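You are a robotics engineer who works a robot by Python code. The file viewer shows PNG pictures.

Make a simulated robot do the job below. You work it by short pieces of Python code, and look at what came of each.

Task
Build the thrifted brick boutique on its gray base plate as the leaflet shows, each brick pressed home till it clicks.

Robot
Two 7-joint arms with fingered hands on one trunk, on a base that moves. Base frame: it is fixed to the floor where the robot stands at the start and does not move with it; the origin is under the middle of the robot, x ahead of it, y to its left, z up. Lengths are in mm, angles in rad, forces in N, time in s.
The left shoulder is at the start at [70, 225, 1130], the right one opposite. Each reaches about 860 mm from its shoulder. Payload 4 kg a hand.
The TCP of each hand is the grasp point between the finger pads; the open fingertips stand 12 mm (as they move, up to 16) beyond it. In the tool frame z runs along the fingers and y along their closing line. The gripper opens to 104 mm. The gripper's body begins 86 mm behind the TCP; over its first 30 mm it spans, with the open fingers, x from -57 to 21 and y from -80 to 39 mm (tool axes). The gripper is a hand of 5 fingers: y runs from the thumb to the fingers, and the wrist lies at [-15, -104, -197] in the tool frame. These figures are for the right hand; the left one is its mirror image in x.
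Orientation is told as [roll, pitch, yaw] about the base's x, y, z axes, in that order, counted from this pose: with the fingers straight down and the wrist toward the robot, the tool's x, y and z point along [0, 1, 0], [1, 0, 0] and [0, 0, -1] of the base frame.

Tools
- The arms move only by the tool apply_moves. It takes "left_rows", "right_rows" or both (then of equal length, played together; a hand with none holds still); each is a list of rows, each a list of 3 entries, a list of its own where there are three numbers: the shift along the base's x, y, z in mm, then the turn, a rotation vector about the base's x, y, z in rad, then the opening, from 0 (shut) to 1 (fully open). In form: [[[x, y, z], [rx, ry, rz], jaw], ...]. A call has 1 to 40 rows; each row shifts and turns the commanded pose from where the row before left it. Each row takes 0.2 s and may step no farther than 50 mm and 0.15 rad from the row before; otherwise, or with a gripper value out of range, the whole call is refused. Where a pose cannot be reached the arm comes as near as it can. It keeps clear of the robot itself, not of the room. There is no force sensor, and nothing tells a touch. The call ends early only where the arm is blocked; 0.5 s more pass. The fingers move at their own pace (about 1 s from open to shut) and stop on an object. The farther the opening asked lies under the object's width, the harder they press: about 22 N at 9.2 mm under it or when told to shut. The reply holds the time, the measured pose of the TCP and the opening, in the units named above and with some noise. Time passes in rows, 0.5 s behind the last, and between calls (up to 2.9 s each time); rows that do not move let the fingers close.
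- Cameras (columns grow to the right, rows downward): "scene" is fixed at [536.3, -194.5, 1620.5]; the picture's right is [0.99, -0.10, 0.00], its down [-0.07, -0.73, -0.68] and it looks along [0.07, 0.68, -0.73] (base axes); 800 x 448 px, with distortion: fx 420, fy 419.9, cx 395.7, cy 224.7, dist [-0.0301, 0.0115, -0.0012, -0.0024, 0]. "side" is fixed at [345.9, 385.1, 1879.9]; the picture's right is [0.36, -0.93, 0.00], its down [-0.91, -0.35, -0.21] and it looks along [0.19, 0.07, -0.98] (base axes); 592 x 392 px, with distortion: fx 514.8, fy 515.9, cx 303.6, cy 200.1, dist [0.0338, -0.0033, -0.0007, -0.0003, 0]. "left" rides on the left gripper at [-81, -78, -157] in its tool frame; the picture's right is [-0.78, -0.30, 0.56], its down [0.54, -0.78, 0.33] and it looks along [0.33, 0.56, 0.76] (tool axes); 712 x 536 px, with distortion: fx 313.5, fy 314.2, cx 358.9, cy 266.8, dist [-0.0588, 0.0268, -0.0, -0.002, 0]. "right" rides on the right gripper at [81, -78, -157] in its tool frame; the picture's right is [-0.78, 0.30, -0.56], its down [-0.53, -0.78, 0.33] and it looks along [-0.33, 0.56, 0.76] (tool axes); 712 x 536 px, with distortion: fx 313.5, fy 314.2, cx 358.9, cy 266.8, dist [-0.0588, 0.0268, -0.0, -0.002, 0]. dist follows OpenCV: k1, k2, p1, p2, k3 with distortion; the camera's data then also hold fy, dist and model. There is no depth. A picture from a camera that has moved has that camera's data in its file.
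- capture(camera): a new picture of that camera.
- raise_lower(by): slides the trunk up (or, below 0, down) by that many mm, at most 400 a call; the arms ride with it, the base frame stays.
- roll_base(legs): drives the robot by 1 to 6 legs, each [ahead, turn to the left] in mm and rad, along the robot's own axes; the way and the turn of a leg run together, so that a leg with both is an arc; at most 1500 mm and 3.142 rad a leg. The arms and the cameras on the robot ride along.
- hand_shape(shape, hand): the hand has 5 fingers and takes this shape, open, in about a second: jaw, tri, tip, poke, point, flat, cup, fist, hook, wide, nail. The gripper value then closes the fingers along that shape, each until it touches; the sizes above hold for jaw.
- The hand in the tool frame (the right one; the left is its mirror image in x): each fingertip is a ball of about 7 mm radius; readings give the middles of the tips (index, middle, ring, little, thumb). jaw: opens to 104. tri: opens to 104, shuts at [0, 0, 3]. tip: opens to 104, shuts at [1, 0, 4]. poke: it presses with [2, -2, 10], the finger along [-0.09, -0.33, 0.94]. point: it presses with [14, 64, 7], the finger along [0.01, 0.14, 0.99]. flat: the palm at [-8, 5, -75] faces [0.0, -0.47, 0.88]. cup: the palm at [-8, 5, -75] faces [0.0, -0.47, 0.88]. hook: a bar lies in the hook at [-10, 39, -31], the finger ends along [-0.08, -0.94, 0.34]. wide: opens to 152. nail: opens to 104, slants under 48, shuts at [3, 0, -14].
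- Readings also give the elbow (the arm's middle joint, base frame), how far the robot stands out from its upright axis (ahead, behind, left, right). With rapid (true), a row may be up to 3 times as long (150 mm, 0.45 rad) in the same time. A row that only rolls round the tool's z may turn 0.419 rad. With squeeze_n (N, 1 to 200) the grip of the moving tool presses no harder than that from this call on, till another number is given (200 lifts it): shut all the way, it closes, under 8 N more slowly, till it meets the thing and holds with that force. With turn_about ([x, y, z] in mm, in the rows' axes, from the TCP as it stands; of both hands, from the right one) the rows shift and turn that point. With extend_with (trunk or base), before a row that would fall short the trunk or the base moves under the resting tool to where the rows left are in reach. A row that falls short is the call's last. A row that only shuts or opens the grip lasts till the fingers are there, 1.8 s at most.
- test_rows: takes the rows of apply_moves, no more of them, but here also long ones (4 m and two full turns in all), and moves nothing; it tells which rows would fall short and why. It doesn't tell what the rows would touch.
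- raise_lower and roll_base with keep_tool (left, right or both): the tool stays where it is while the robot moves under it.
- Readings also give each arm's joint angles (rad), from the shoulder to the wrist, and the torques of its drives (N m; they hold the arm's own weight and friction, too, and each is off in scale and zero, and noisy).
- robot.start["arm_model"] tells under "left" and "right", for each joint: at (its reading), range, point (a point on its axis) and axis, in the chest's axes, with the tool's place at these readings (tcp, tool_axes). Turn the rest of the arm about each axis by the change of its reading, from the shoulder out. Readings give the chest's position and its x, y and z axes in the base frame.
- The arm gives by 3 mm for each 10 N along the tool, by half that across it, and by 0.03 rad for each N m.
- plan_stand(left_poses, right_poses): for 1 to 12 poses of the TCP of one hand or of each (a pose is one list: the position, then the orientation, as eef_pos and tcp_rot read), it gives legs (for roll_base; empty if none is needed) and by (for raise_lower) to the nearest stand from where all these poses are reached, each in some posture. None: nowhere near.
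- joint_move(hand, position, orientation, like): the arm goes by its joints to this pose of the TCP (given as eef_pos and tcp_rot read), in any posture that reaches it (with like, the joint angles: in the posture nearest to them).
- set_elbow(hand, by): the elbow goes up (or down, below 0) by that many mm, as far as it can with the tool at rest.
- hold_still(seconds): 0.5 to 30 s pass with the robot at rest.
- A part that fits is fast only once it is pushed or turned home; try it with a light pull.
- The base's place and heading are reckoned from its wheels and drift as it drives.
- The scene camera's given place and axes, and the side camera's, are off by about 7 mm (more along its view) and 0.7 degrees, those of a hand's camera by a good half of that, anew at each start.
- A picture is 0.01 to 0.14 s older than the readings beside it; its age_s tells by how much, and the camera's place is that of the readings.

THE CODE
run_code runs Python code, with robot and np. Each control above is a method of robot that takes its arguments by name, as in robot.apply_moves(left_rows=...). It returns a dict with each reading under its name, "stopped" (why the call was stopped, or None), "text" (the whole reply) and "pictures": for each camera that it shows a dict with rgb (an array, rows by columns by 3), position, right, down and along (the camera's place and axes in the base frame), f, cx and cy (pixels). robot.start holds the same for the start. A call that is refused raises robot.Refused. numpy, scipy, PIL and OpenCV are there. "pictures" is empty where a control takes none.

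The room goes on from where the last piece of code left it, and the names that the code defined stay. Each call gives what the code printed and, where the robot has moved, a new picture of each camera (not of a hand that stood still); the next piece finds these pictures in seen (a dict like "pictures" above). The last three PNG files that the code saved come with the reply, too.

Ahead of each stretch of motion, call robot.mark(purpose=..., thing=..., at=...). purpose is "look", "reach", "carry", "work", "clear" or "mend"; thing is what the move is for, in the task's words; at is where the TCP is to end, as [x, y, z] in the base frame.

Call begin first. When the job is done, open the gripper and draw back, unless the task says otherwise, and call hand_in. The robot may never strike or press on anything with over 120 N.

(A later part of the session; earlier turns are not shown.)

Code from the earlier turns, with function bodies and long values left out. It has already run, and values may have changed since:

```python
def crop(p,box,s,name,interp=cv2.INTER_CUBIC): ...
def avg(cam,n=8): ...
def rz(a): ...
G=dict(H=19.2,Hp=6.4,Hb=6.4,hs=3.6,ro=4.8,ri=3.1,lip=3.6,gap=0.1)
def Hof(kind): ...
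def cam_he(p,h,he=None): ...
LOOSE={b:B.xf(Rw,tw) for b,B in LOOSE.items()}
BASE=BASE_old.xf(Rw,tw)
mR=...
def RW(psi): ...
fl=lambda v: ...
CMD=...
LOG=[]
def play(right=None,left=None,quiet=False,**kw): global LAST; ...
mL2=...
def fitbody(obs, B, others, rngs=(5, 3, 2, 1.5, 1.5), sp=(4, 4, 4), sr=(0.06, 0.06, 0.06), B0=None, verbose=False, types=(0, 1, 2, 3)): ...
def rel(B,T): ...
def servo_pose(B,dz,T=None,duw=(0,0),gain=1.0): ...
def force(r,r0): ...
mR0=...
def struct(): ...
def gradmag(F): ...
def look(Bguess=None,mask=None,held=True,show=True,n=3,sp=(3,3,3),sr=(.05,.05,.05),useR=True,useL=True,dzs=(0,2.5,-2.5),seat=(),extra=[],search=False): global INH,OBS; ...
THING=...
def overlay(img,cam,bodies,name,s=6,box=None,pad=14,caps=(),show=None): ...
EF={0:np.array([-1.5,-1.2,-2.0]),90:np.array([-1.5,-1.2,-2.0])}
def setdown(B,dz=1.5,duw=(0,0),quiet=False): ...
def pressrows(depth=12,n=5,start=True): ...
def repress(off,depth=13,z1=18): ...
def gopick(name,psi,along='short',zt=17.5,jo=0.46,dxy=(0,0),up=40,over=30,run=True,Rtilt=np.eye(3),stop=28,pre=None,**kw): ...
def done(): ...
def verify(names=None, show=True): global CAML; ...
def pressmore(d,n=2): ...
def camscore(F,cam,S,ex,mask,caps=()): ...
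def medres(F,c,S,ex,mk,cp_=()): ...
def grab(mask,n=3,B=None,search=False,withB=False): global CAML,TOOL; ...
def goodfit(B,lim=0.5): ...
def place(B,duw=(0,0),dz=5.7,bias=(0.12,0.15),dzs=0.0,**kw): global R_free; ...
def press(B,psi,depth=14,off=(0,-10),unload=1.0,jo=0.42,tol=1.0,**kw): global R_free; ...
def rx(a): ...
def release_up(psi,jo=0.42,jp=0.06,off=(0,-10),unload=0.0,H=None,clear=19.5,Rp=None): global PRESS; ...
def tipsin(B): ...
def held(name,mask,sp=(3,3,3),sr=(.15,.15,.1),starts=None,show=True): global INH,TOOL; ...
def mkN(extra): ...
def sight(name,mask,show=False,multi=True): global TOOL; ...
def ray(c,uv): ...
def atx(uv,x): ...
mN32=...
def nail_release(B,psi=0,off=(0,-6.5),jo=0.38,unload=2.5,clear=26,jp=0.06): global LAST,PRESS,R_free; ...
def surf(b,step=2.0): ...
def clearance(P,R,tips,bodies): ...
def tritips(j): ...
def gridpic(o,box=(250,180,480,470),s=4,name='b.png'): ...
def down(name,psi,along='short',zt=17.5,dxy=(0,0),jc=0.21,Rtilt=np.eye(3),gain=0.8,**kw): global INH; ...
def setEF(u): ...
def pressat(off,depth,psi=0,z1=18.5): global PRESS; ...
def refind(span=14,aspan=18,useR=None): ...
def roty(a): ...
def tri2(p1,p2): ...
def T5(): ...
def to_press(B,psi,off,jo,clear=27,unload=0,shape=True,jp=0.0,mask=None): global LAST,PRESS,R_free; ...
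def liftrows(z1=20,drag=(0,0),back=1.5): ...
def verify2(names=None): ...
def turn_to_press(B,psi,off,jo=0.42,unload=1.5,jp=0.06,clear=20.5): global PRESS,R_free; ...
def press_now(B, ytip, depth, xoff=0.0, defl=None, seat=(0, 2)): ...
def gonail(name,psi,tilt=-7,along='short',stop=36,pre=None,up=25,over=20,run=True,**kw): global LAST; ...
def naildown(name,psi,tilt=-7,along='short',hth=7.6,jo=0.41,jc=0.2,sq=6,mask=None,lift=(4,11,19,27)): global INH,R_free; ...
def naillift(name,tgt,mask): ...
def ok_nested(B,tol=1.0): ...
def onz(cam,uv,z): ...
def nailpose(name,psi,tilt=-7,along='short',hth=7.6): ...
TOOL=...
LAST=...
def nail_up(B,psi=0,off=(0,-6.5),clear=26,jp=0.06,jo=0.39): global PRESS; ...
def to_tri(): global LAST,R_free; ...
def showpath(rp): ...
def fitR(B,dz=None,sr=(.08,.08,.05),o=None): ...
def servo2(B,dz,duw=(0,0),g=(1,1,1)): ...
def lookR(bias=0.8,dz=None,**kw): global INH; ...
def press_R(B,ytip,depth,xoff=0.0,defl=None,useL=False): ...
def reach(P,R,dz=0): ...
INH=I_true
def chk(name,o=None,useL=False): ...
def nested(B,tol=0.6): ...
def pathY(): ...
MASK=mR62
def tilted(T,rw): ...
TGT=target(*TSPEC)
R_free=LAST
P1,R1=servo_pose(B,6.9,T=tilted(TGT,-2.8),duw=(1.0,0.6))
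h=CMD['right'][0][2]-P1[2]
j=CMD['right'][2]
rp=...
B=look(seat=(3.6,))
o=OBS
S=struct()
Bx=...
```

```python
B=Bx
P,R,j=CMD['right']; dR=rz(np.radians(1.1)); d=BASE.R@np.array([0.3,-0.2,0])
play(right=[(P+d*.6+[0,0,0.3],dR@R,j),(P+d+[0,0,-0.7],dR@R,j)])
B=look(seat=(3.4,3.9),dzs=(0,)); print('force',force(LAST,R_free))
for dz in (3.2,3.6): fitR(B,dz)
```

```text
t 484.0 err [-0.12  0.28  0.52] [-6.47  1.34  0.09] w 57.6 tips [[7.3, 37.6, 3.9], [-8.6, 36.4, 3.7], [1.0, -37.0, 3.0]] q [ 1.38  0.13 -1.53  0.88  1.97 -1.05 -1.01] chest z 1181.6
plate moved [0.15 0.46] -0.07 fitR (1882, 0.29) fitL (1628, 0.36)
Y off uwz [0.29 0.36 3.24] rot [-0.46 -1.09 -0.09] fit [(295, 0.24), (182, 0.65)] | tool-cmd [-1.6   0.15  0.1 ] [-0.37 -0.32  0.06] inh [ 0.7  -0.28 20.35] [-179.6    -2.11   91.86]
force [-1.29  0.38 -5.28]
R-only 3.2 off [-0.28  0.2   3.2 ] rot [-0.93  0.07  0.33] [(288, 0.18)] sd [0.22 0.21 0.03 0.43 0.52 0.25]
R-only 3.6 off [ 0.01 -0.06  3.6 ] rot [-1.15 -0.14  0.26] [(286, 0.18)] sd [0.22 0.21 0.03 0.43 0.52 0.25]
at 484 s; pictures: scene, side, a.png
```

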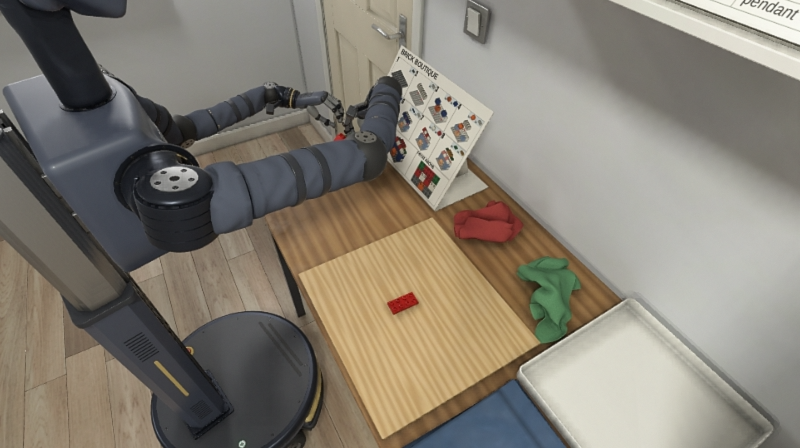

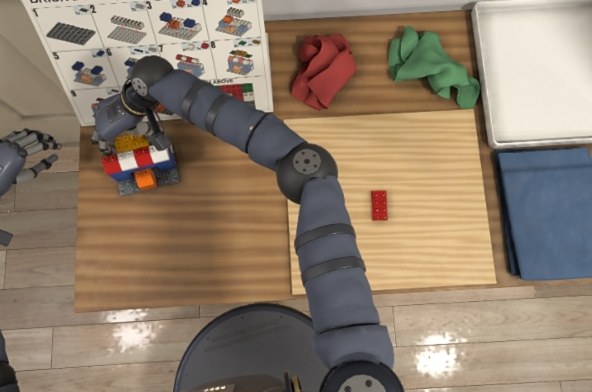

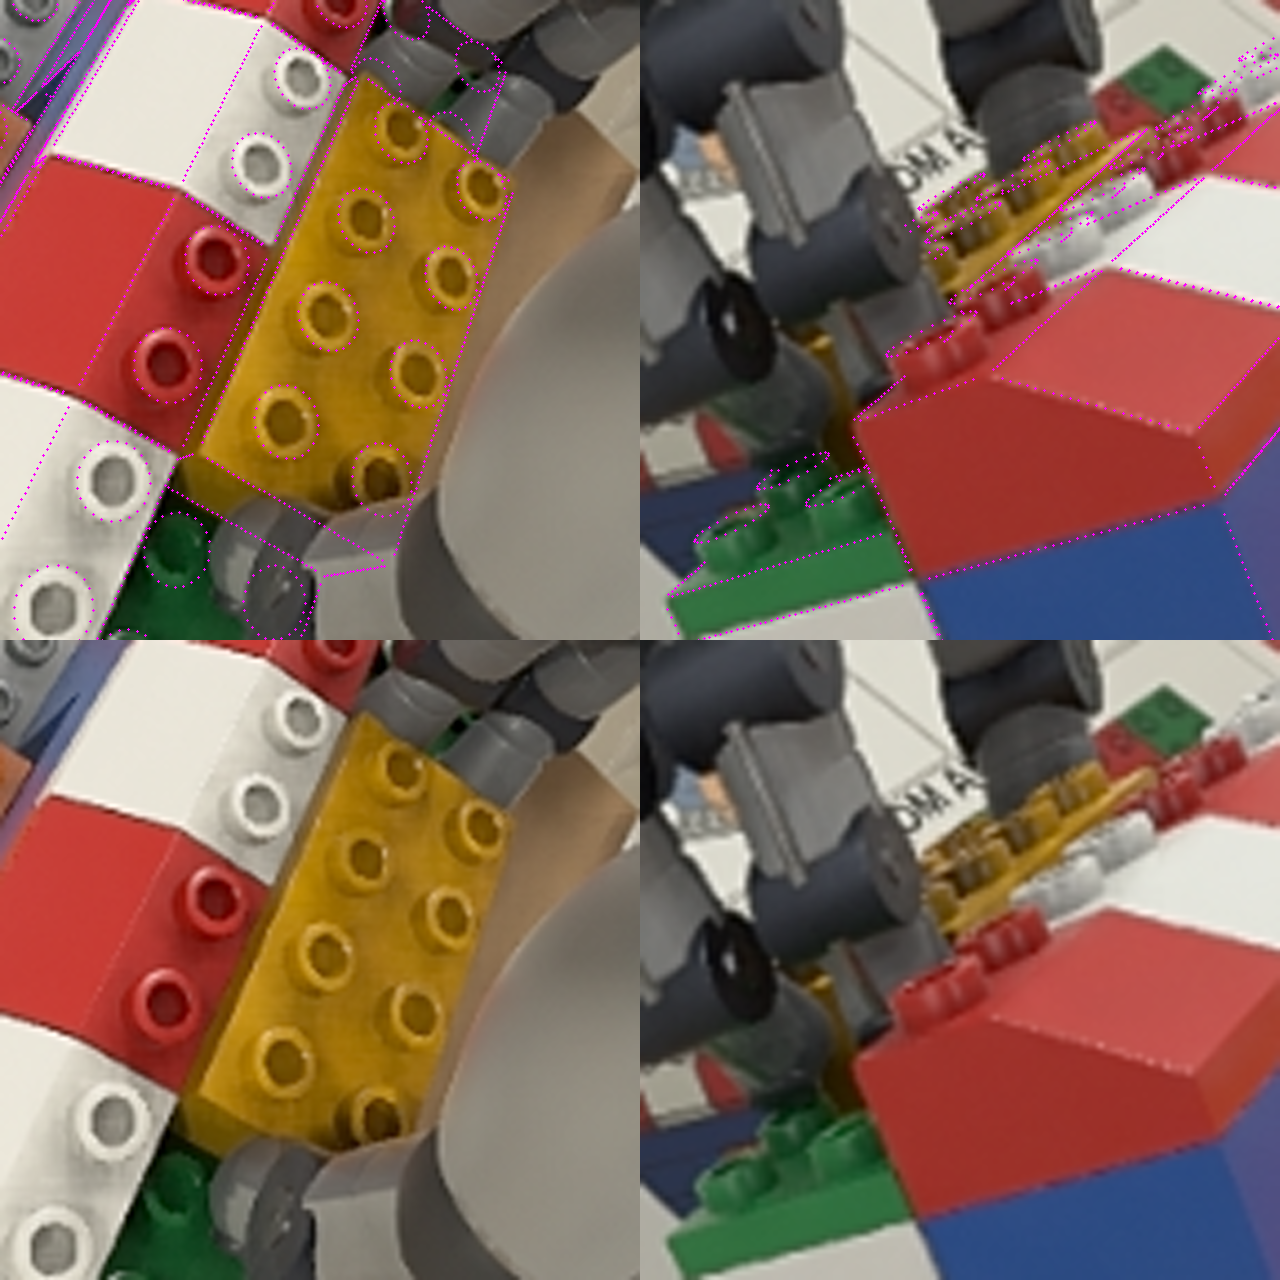

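```python
for t,P,R,r in LOG:
    if 275<t<290: print(t,r['right_gripper_width'],[r['right_fingertips'][i] for i in (0,1,4)],np.round(np.array(r['right_eef_pos'])-P,1))
```

```text
275.5 142.9 [[6.6, 77.5, -10.8], [-11.1, 77.4, -9.1], [0.3, -79.3, -10.1]] [ 1.7  0.  -0.9]
277.9 109.5 [[6.1, 61.0, 1.3], [-10.8, 62.2, 2.5], [0.0, -62.0, 0.0]] [2.6 1.2 0.4]
280.7 30.6 [[9.7, 19.5, 3.8], [-8.2, 22.5, 4.1], [0.2, -23.7, 3.2]] [ 3.5  0.4 -0.9]
283.0 0.0 [[7.5, 0.9, 4.1], [-8.6, 0.4, 3.0], [0.3, -0.2, 1.0]] [2.7 0.4 4.2]
284.3 0.0 [[8.6, -2.5, 2.8], [-10.2, 0.4, 2.5], [0.1, -1.0, 0.5]] [ 2.7  4.4 17.1]
at 484 s; pictures: none, as the robot has not moved
```

```python
EF[90]=np.array([-0.9,0.2,-1.8])
robot.mark(purpose='work',thing=THING['Y'],at=fl(TGT.t+[0,0,Hof(B.spec[2])+14]))
P,R,j=CMD['right']; Rp=RW(90); top=TGT.t+[0,0,Hof(TGT.spec[2])+G['hs']]+Rp@[0,0.5,0]; Pb=top+[0,0,20.5]-BASE.R@EF[90]
PRESS=dict(top=top,R=Rp,psi=90,jp=0.0,Pb=Pb); Pa=P+[0,0,2.4]; hi=np.r_[Pa[:2],Pb[2]+1.5]; jo=0.70
rp=[(P+[0,0,1.5],R,jo),(Pa,R,jo),(Pa*.65+hi*.35,R,jo),(Pa*.2+hi*.8,R,jo),((hi+Pb)/2,Rp,jo),(Pb,Rp,0.4),(Pb,Rp,0.0)]
play(right=rp); R_free=LAST
B=look(Bguess=B,held=False,dzs=(0,),seat=(3.4,3.9),mask=mR0)
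for dz in (3.2,3.6): fitR(B,dz)
print(tipsin(TGT))
```

```text
t 487.6 err [-0.41  0.99 -1.39] [-1.6  -1.19  5.12] w 0.1 tips [[8.9, 1.7, 4.5], [-8.4, 2.1, 3.7], [0.1, -3.8, 2.1]] q [ 1.42  0.14 -1.54  0.92  1.94 -1.06 -0.93] chest z 1181.5
plate moved [ 0.37 -0.25] -0.04 fitR (2029, 0.28) fitL (1616, 0.38)
Y off uwz [-0.1   0.04  3.59] rot [-0.94  0.26  0.04] fit [(193, 0.22), (284, 0.4)] | tool-cmd [-0.91  0.82 -2.26] [ 0.05 -0.2   0.36]
R-only 3.2 off [-0.45  0.14  3.2 ] rot [-1.18  0.74  0.23] [(200, 0.18)] sd [0.22 0.35 0.03 0.76 0.56 0.25]
R-only 3.6 off [-0.32 -0.1   3.6 ] rot [-1.42  0.69  0.18] [(194, 0.19)] sd [0.22 0.37 0.03 0.8  0.56 0.25]
[[2.5, 8.0, 39.3], [3.1, -9.3, 40.1], [-2.9, -0.8, 41.8]]
at 488 s; pictures: scene, right, side, a.png
```

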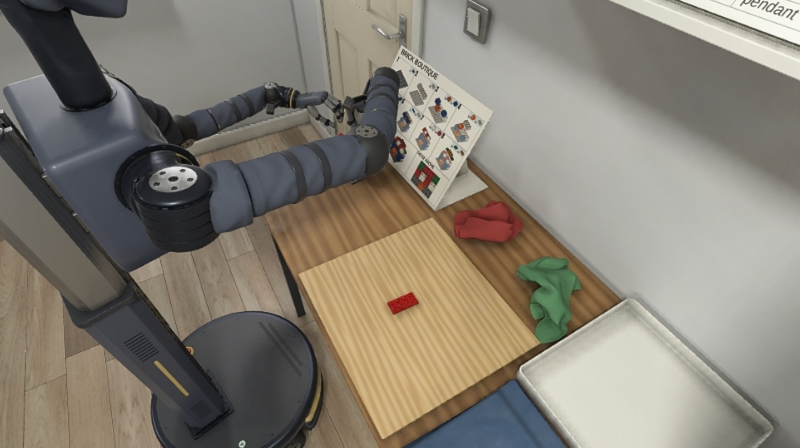

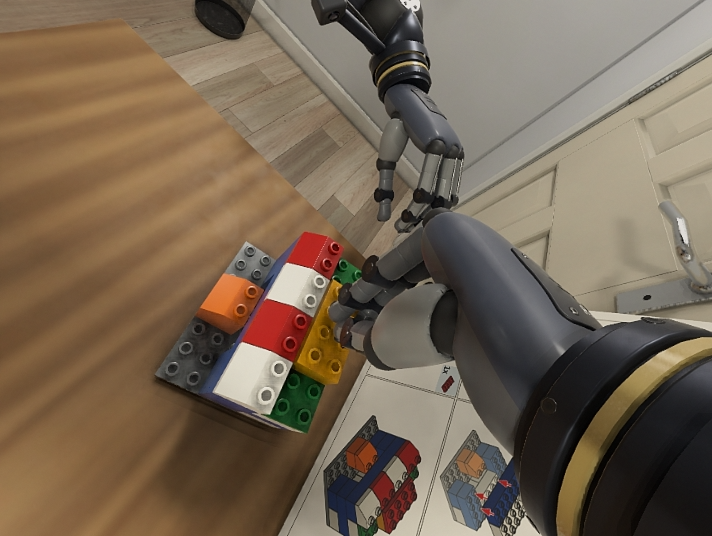

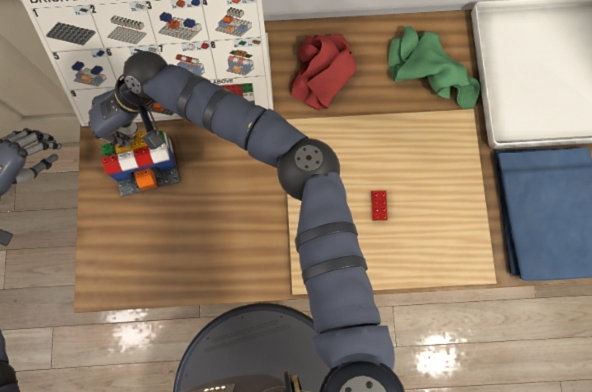

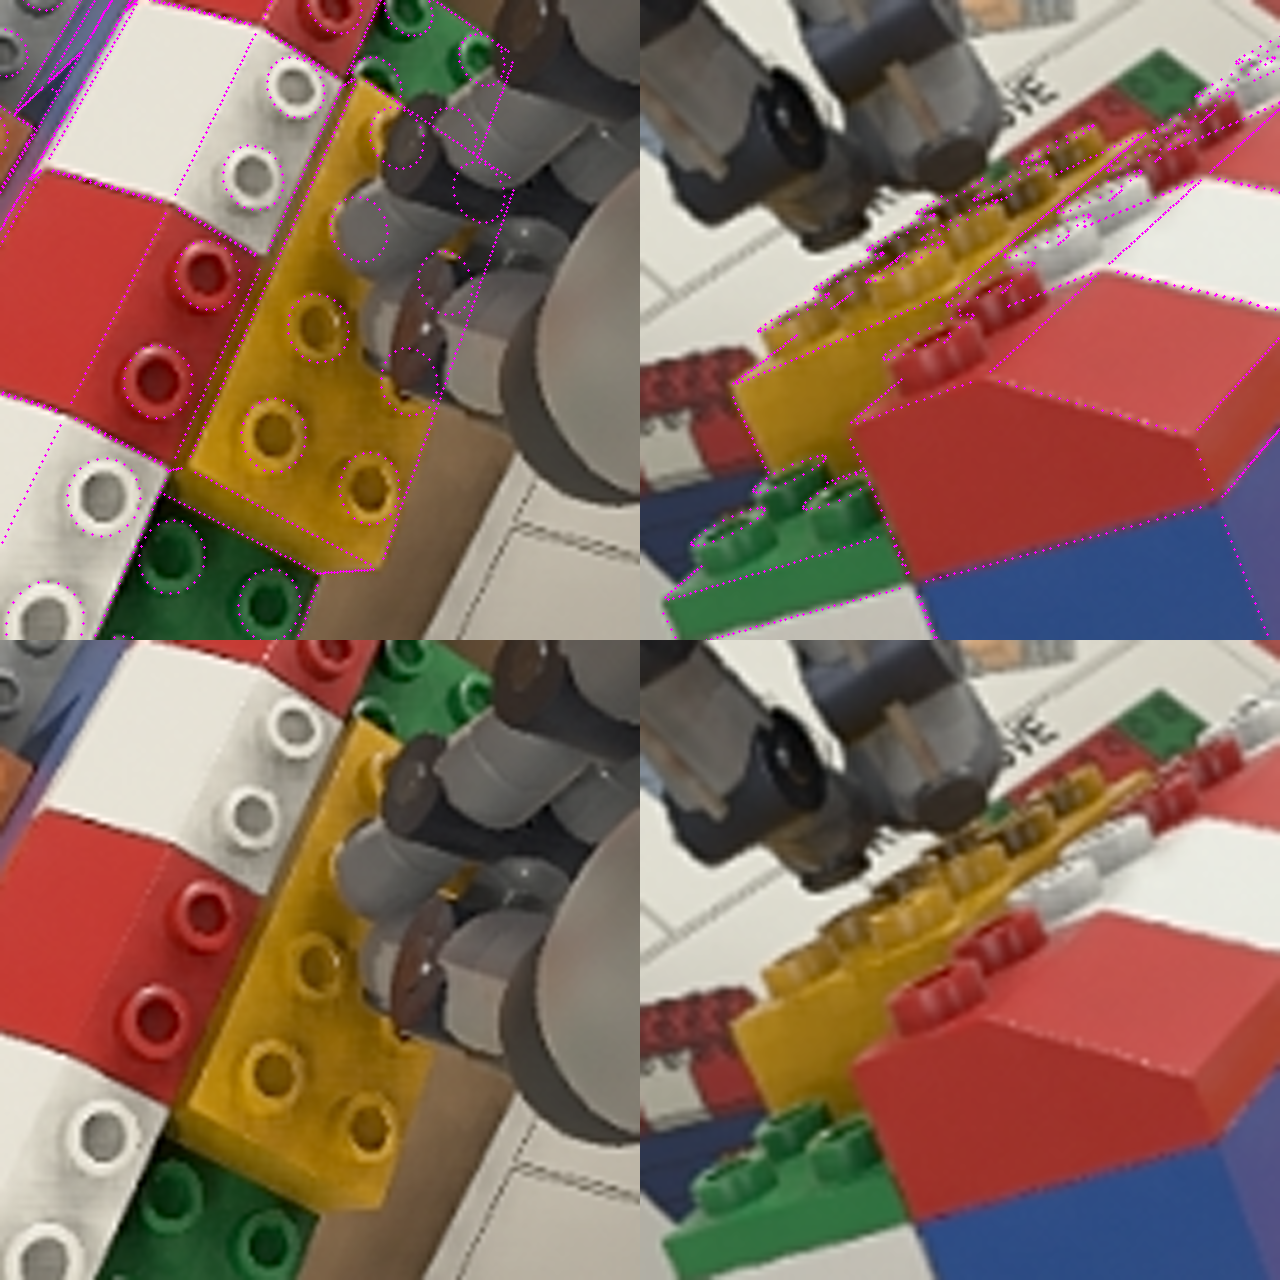

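```python
B=press_R(B,2.0,21.5,xoff=0.4,defl=(-0.12,0.12),useL=True)
for dz in (0,1,2): fitR(B,dz)
```

```text
t 489.4 err [-1.67  5.19 16.75] [16.79 -2.5   1.05] w 0.1 tips [[9.0, -2.0, 1.7], [-8.2, -0.1, 1.1], [0.0, -1.2, 1.7]] q [ 1.39  0.14 -1.54  0.92  1.94 -1.02 -0.95] chest z 1184.4
force [  3.2   -6.87 -27.25]
plate moved [-0.25  1.48] 0.03 fitR (1989, 0.28) fitL (1645, 0.36)
Y off uwz [-0.91 -0.12  0.05] rot [0.51 1.73 0.85] fit [(161, 0.28), (159, 0.6)] | tool-cmd [-8.06  4.71 18.87] [0.65 0.93 0.19]
tool-top [-4.33  1.06 10.63] [[2.2, 9.5, 32.6], [4.1, -7.6, 33.4], [3.0, 0.5, 32.7]]
R-only 0 off [-0.48  0.19 -0.  ] rot [1.2  0.65 0.28] [(160, 0.21)] sd [0.23 0.44 0.03 0.89 0.56 0.34]
R-only 1 off [-0.18 -0.48  1.  ] rot [0.51 0.68 0.28] [(158, 0.23)] sd [0.23 0.44 0.03 0.89 0.56 0.34]
R-only 2 off [ 0.1 -1.2  2. ] rot [-0.21  0.7   0.37] [(161, 0.23)] sd [0.22 0.42 0.03 0.86 0.54 0.31]
at 489 s; pictures: scene, right, side, a.png
```

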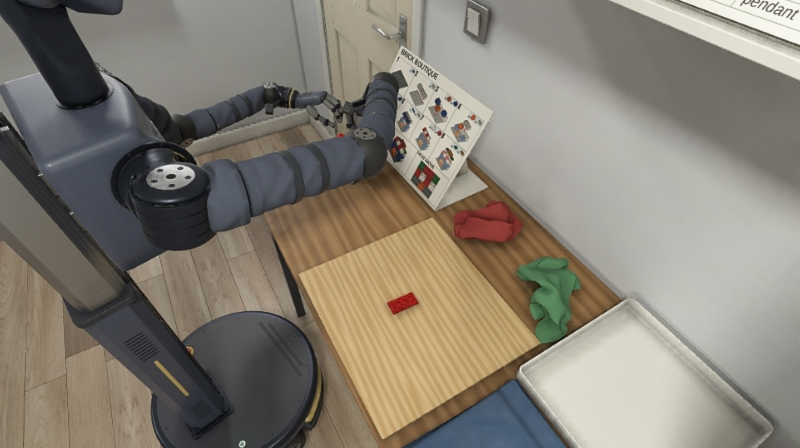

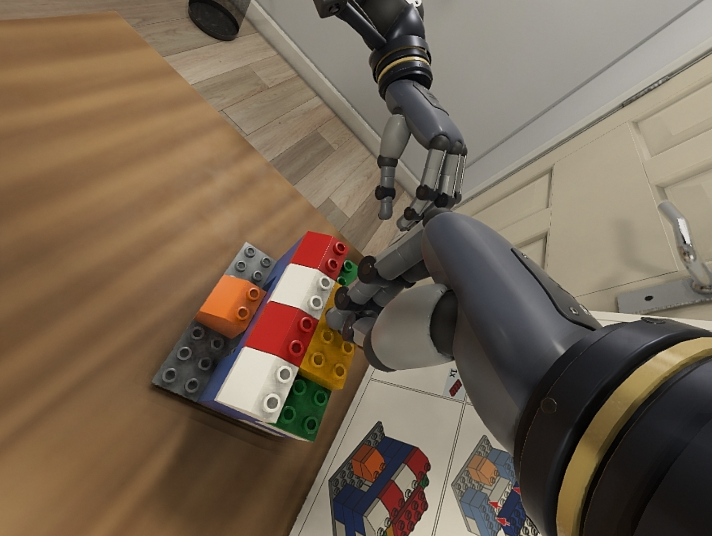

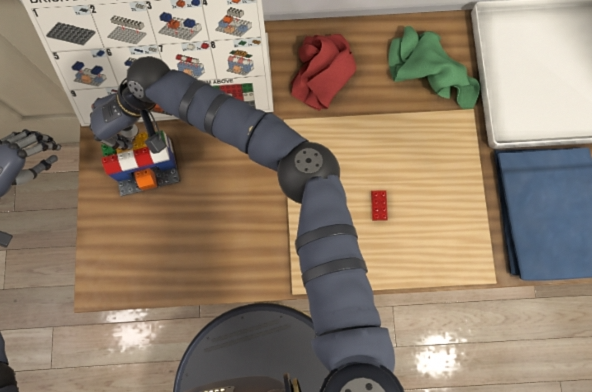

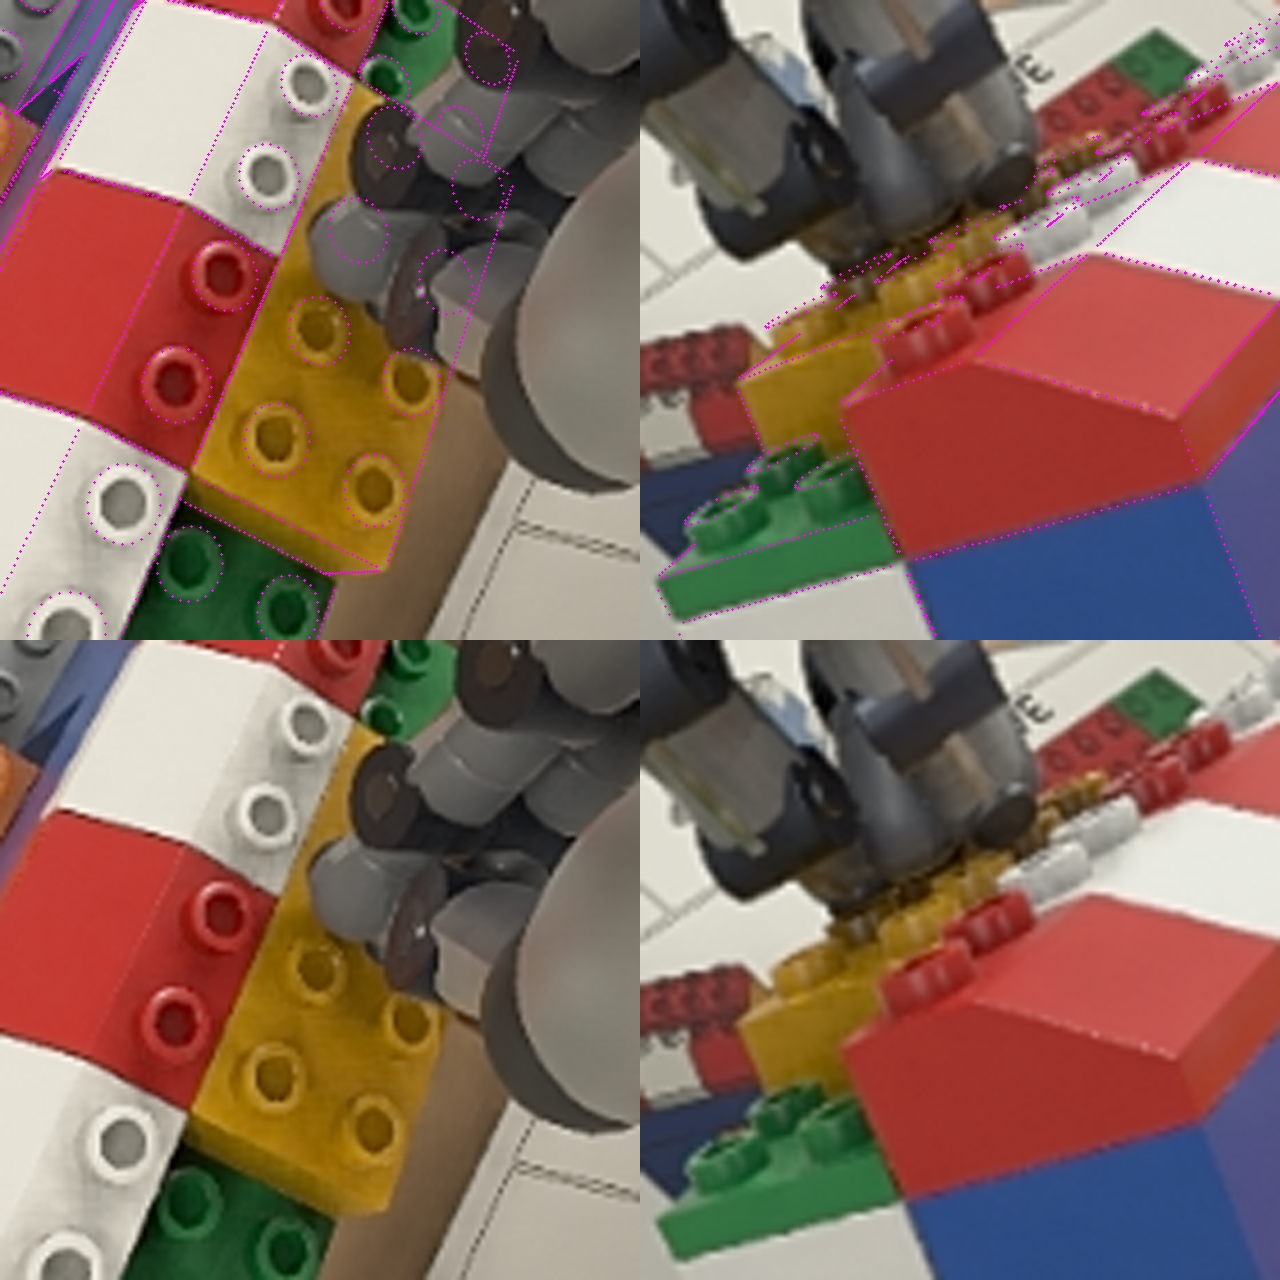

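```python
def chkT(o=None):
    o=o or OBS; S=struct()
    for nm,obs in (('R',[(o['Fr'],o['cr'],o['mask'],())]),('L',[(o['Fl'],o['cl'],mL2,o['caps'])])):
        for dz in (0,1.0):
            Bq=fitbody(obs,TGT.moved(np.array([0,0,dz]),[0,0,0]),S,rngs=(2,1.5,1.2),sp=(.1,.1,3),sr=(.05,.05,.002)); d,a=rel(Bq,TGT); print(nm,dz,'dz',round(d[2],2),'tilt',a[:2],Bq.q)
chkT()
play(right=pressmore(5)); print('force',force(LAST,R_free))
B=look(Bguess=TGT,held=False,dzs=(0,),mask=mR0); print('tool-top',BASE.R.T@(TOOL[0]-PRESS['top']),tipsin(TGT))
chkT()
```

```text
R 0 dz -0.12 tilt [ 0.72 -0.34] [(158, 0.21)]
R 1.0 dz -0.06 tilt [ 0.75 -0.29] [(156, 0.21)]
L 0 dz -0.37 tilt [-0.46  2.23] [(144, 0.56)]
L 1.0 dz 1.05 tilt [ 0.83 -0.06] [(129, 0.51)]
t 490.3 err [-0.45  6.13 21.05] [24.36 -9.31  3.97] w 0.1 tips [[8.0, -3.5, 2.0], [-9.0, -1.2, 0.2], [-1.2, -1.6, 1.2]] q [ 1.39  0.14 -1.54  0.93  1.94 -1.01 -0.95] chest z 1184.5
force [  2.41  -6.85 -35.07]
(searched)
plate moved [-2.23  0.16] 0.15 fitR (1963, 0.31) fitL (1644, 0.37)
Y off uwz [-0.54  0.08 -0.48] rot [-0.32  0.94  0.64] fit [(133, 0.22), (137, 0.45)] | tool-cmd [-7.85  4.06 20.75] [1.22 0.57 0.39]
tool-top [-3.53 -0.19  7.51] [[-2.5, 9.9, 29.1], [-0.1, -7.0, 31.3], [-0.5, 0.8, 30.1]]
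R 0 dz -0.14 tilt [-0.32 -0.06] [(131, 0.19)]
R 1.0 dz -0.1 tilt [-0.29 -0.03] [(131, 0.19)]
L 0 dz -0.78 tilt [-1.32  2.17] [(133, 0.39)]
L 1.0 dz -0.46 tilt [-0.83  1.72] [(132, 0.36)]
at 490 s; pictures: scene, side, a.png
```

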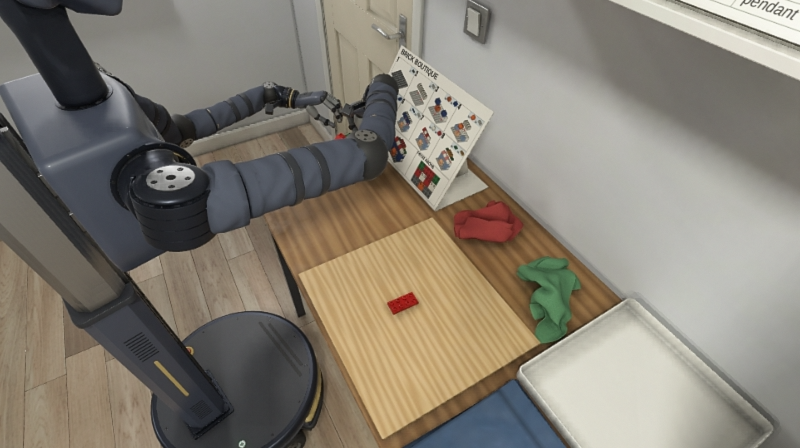

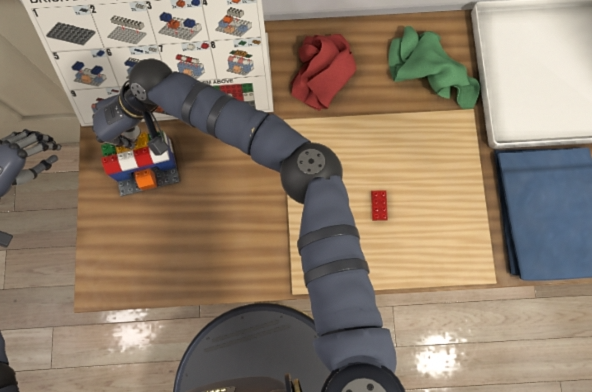

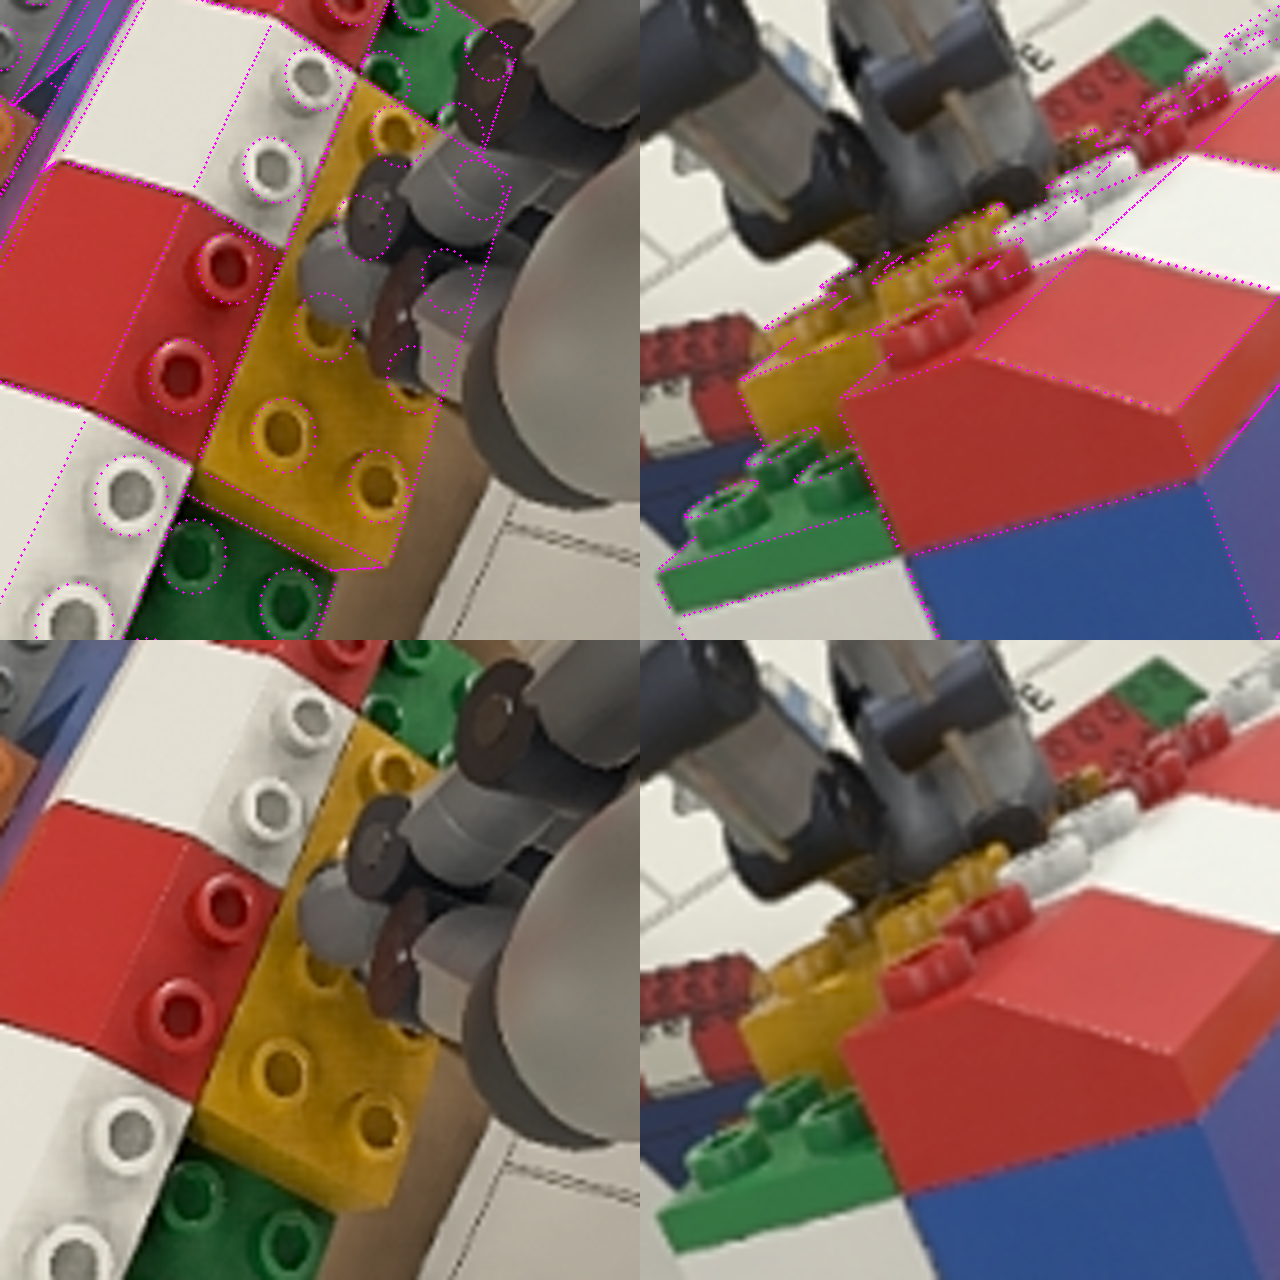

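```python
done()
z0=PRESS['z']; pre=[(PRESS['at'](z0+4),PRESS['R'],0.0)]; PRESS['z']=z0+4
pre+=liftrows(20,back=1.0)
rp=gonail('RP',75,tilt=0,pre=pre,up=25)
if rp:
    verify2(['Y'])
    print(list(LOOSE))
```

```text
RP psi 75.6 rows 26
t 495.9 err [-1.06  2.54 -1.69] [-9.3   1.56  7.56] w 89.5 tips [[9.0, 50.5, 4.0], [-7.3, 50.1, 3.5], [0.3, -52.3, 3.0]] q [ 1.17  1.58 -1.65  1.82  2.17 -0.9  -1.46] chest z 1182.1
[[1.9, 58.1, 1.2], [-8.1, -3.6, -41.9], [-24.8, -7.2, -56.2], [-36.0, -7.6, -61.6], [-0.1, -59.4, 1.7]]
moved [ 3.68 -1.49] -0.3 (1836, 0.43) drift [ 7.52 -5.24] 9.1
verify Y dz -0.35 tilt [0.82 0.29] [(231, 0.4)] plate moved [0.04 0.02] -0.01
['RP']
at 499 s; pictures: scene, right, side, v.png
```

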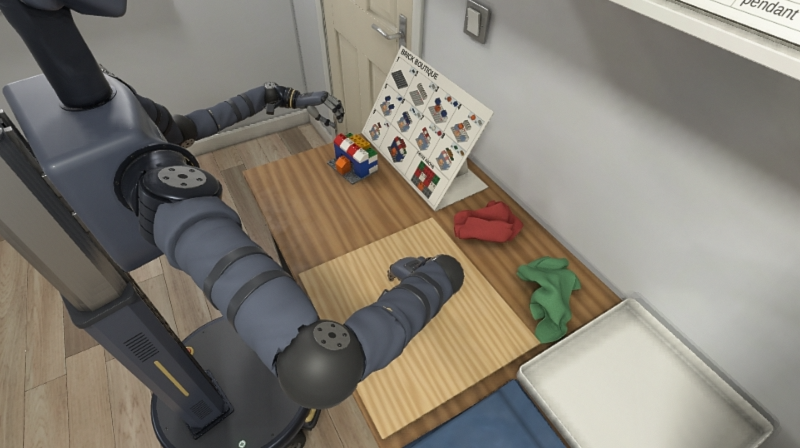

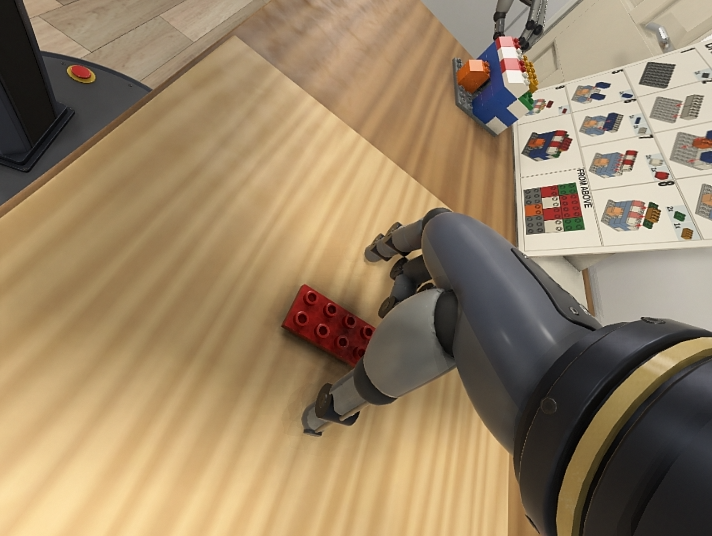

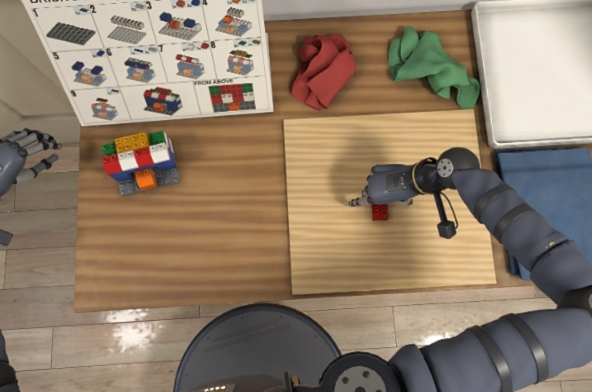

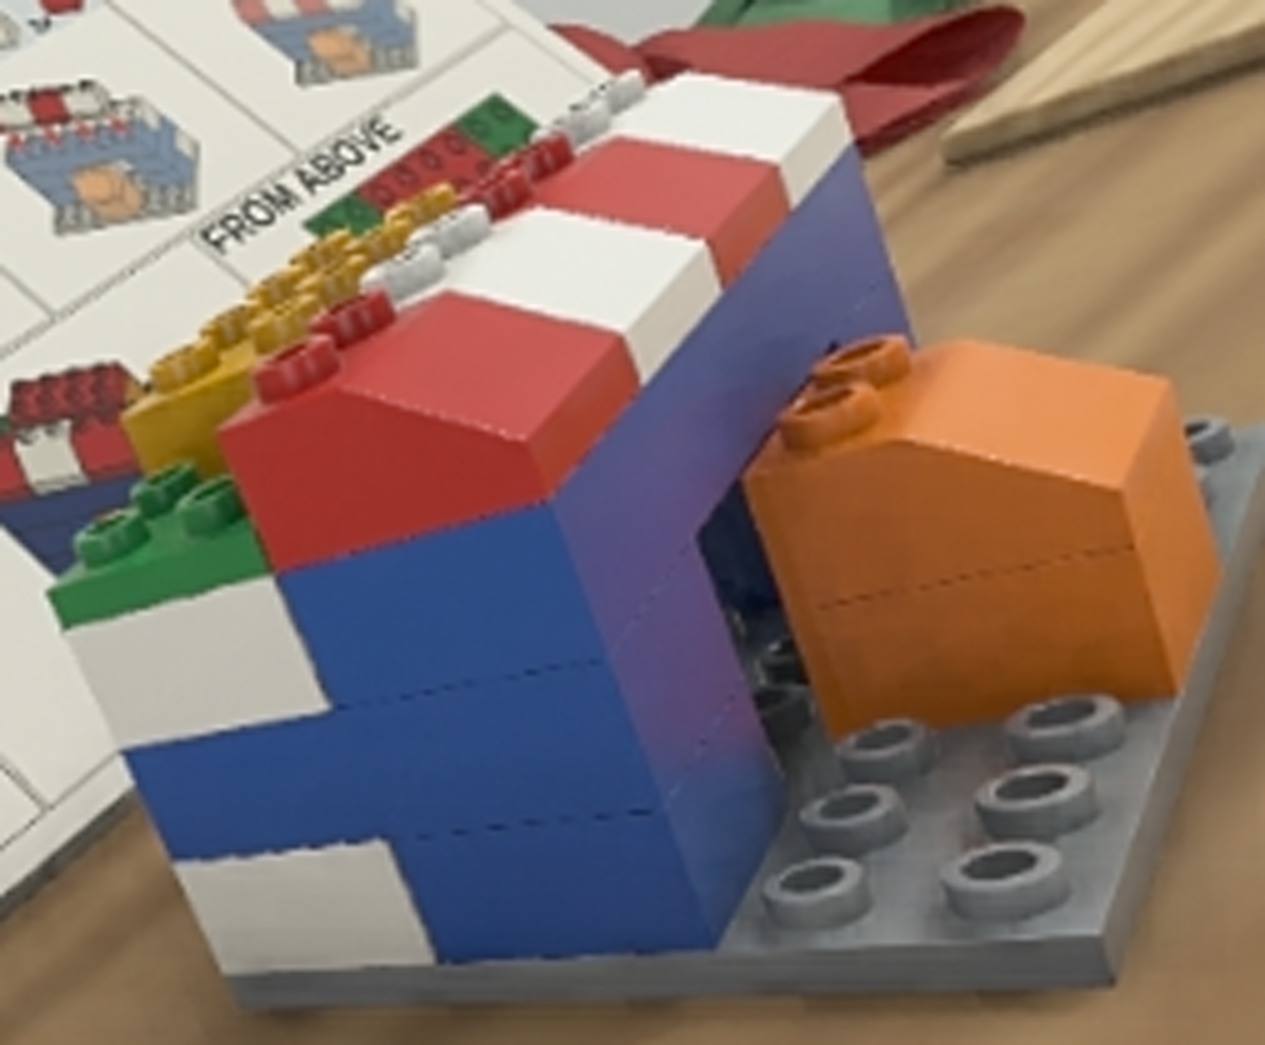

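```python
B=sight('RP',mR,show=True)
```

```text
RP shift [ 0.03 -0.   -0.  ] -0.06 [(355, 0.25)] tool-cmd [ 0.84  0.98 -2.35]
at 501 s; pictures: a.png
```

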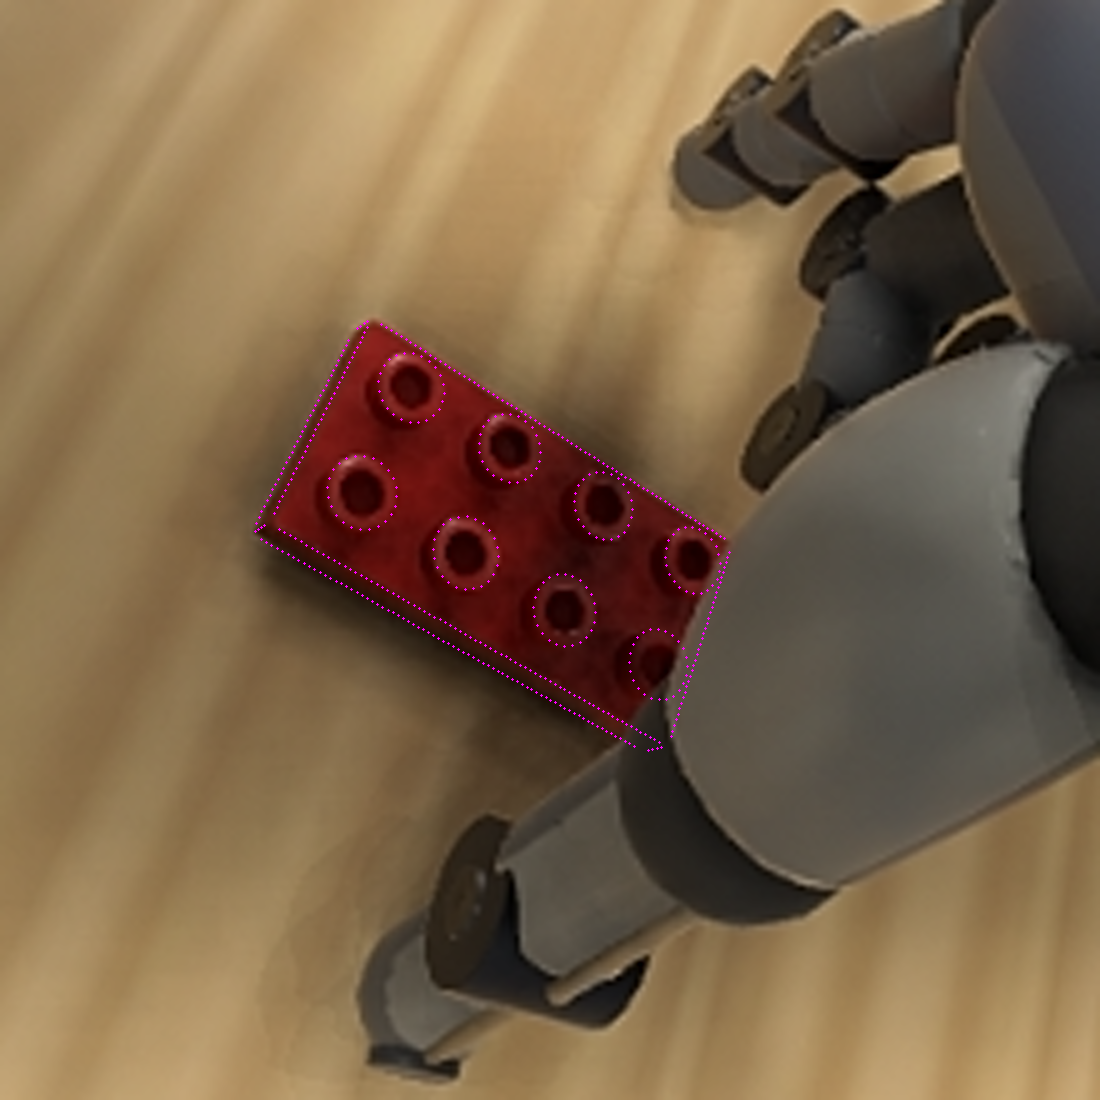

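```python
B=naildown('RP',75,tilt=0,hth=8.2,mask=mN32)
if B is not None and 25<LAST['right_gripper_width']<31 and np.abs(INH.t[:2]).max()<3.5 and np.abs(B.ang()[:2]).max()<4:
    B=naillift('RP',(0,32,4,0),mN32)
    o=avg('right',2); cam=cam_he(o,'right'); a=overlay(o['rgb'],cam,[B],'b.png',6,(270,240,430,390))
```

```text
force [-0.32 -0.97 -2.11] [1.6, -28.7, -14.8]
t 507.0 err [-1.02  1.72 -0.67] [-7.45  2.33  8.68] w 28.2 tips [[1.9, 20.9, -14.2], [-7.5, -3.1, -57.8], [1.9, -21.9, -15.2]] q [ 1.11  1.54 -1.68  1.77  2.21 -0.83 -1.53] chest z 1182.1
gripped RP t=[ 0.72  0.61 -5.93] rpy=[-179.98    1.48 -179.17] [(264, 0.22)] lift -1.09 tilt [-0.42 -1.31]
[[-1.3, 20.3, 8.3], [9.6, -3.6, 51.6], [-0.6, -22.5, 9.3]]
t 508.3 err [-0.62  0.72 -1.37] [-6.69  0.48  8.69] w 27.3 tips [[3.6, 21.1, -14.3], [-8.4, -1.4, -57.5], [1.9, -21.9, -15.2]] q [ 1.14  1.58 -1.64  1.81  2.18 -0.88 -1.47] chest z 1182.1
held RP t=[ 0.29  1.08 -3.6 ] rpy=[-178.78    4.3  -179.76] [(269, 0.18)] lift 23.9 tilt [ 0.81 -4.11] tips [[-2.6, 20.2, 10.5], [12.7, -1.3, 53.1], [-0.6, -22.7, 12.2]]
at 508 s; pictures: scene, right, side, a.png, b.png
```

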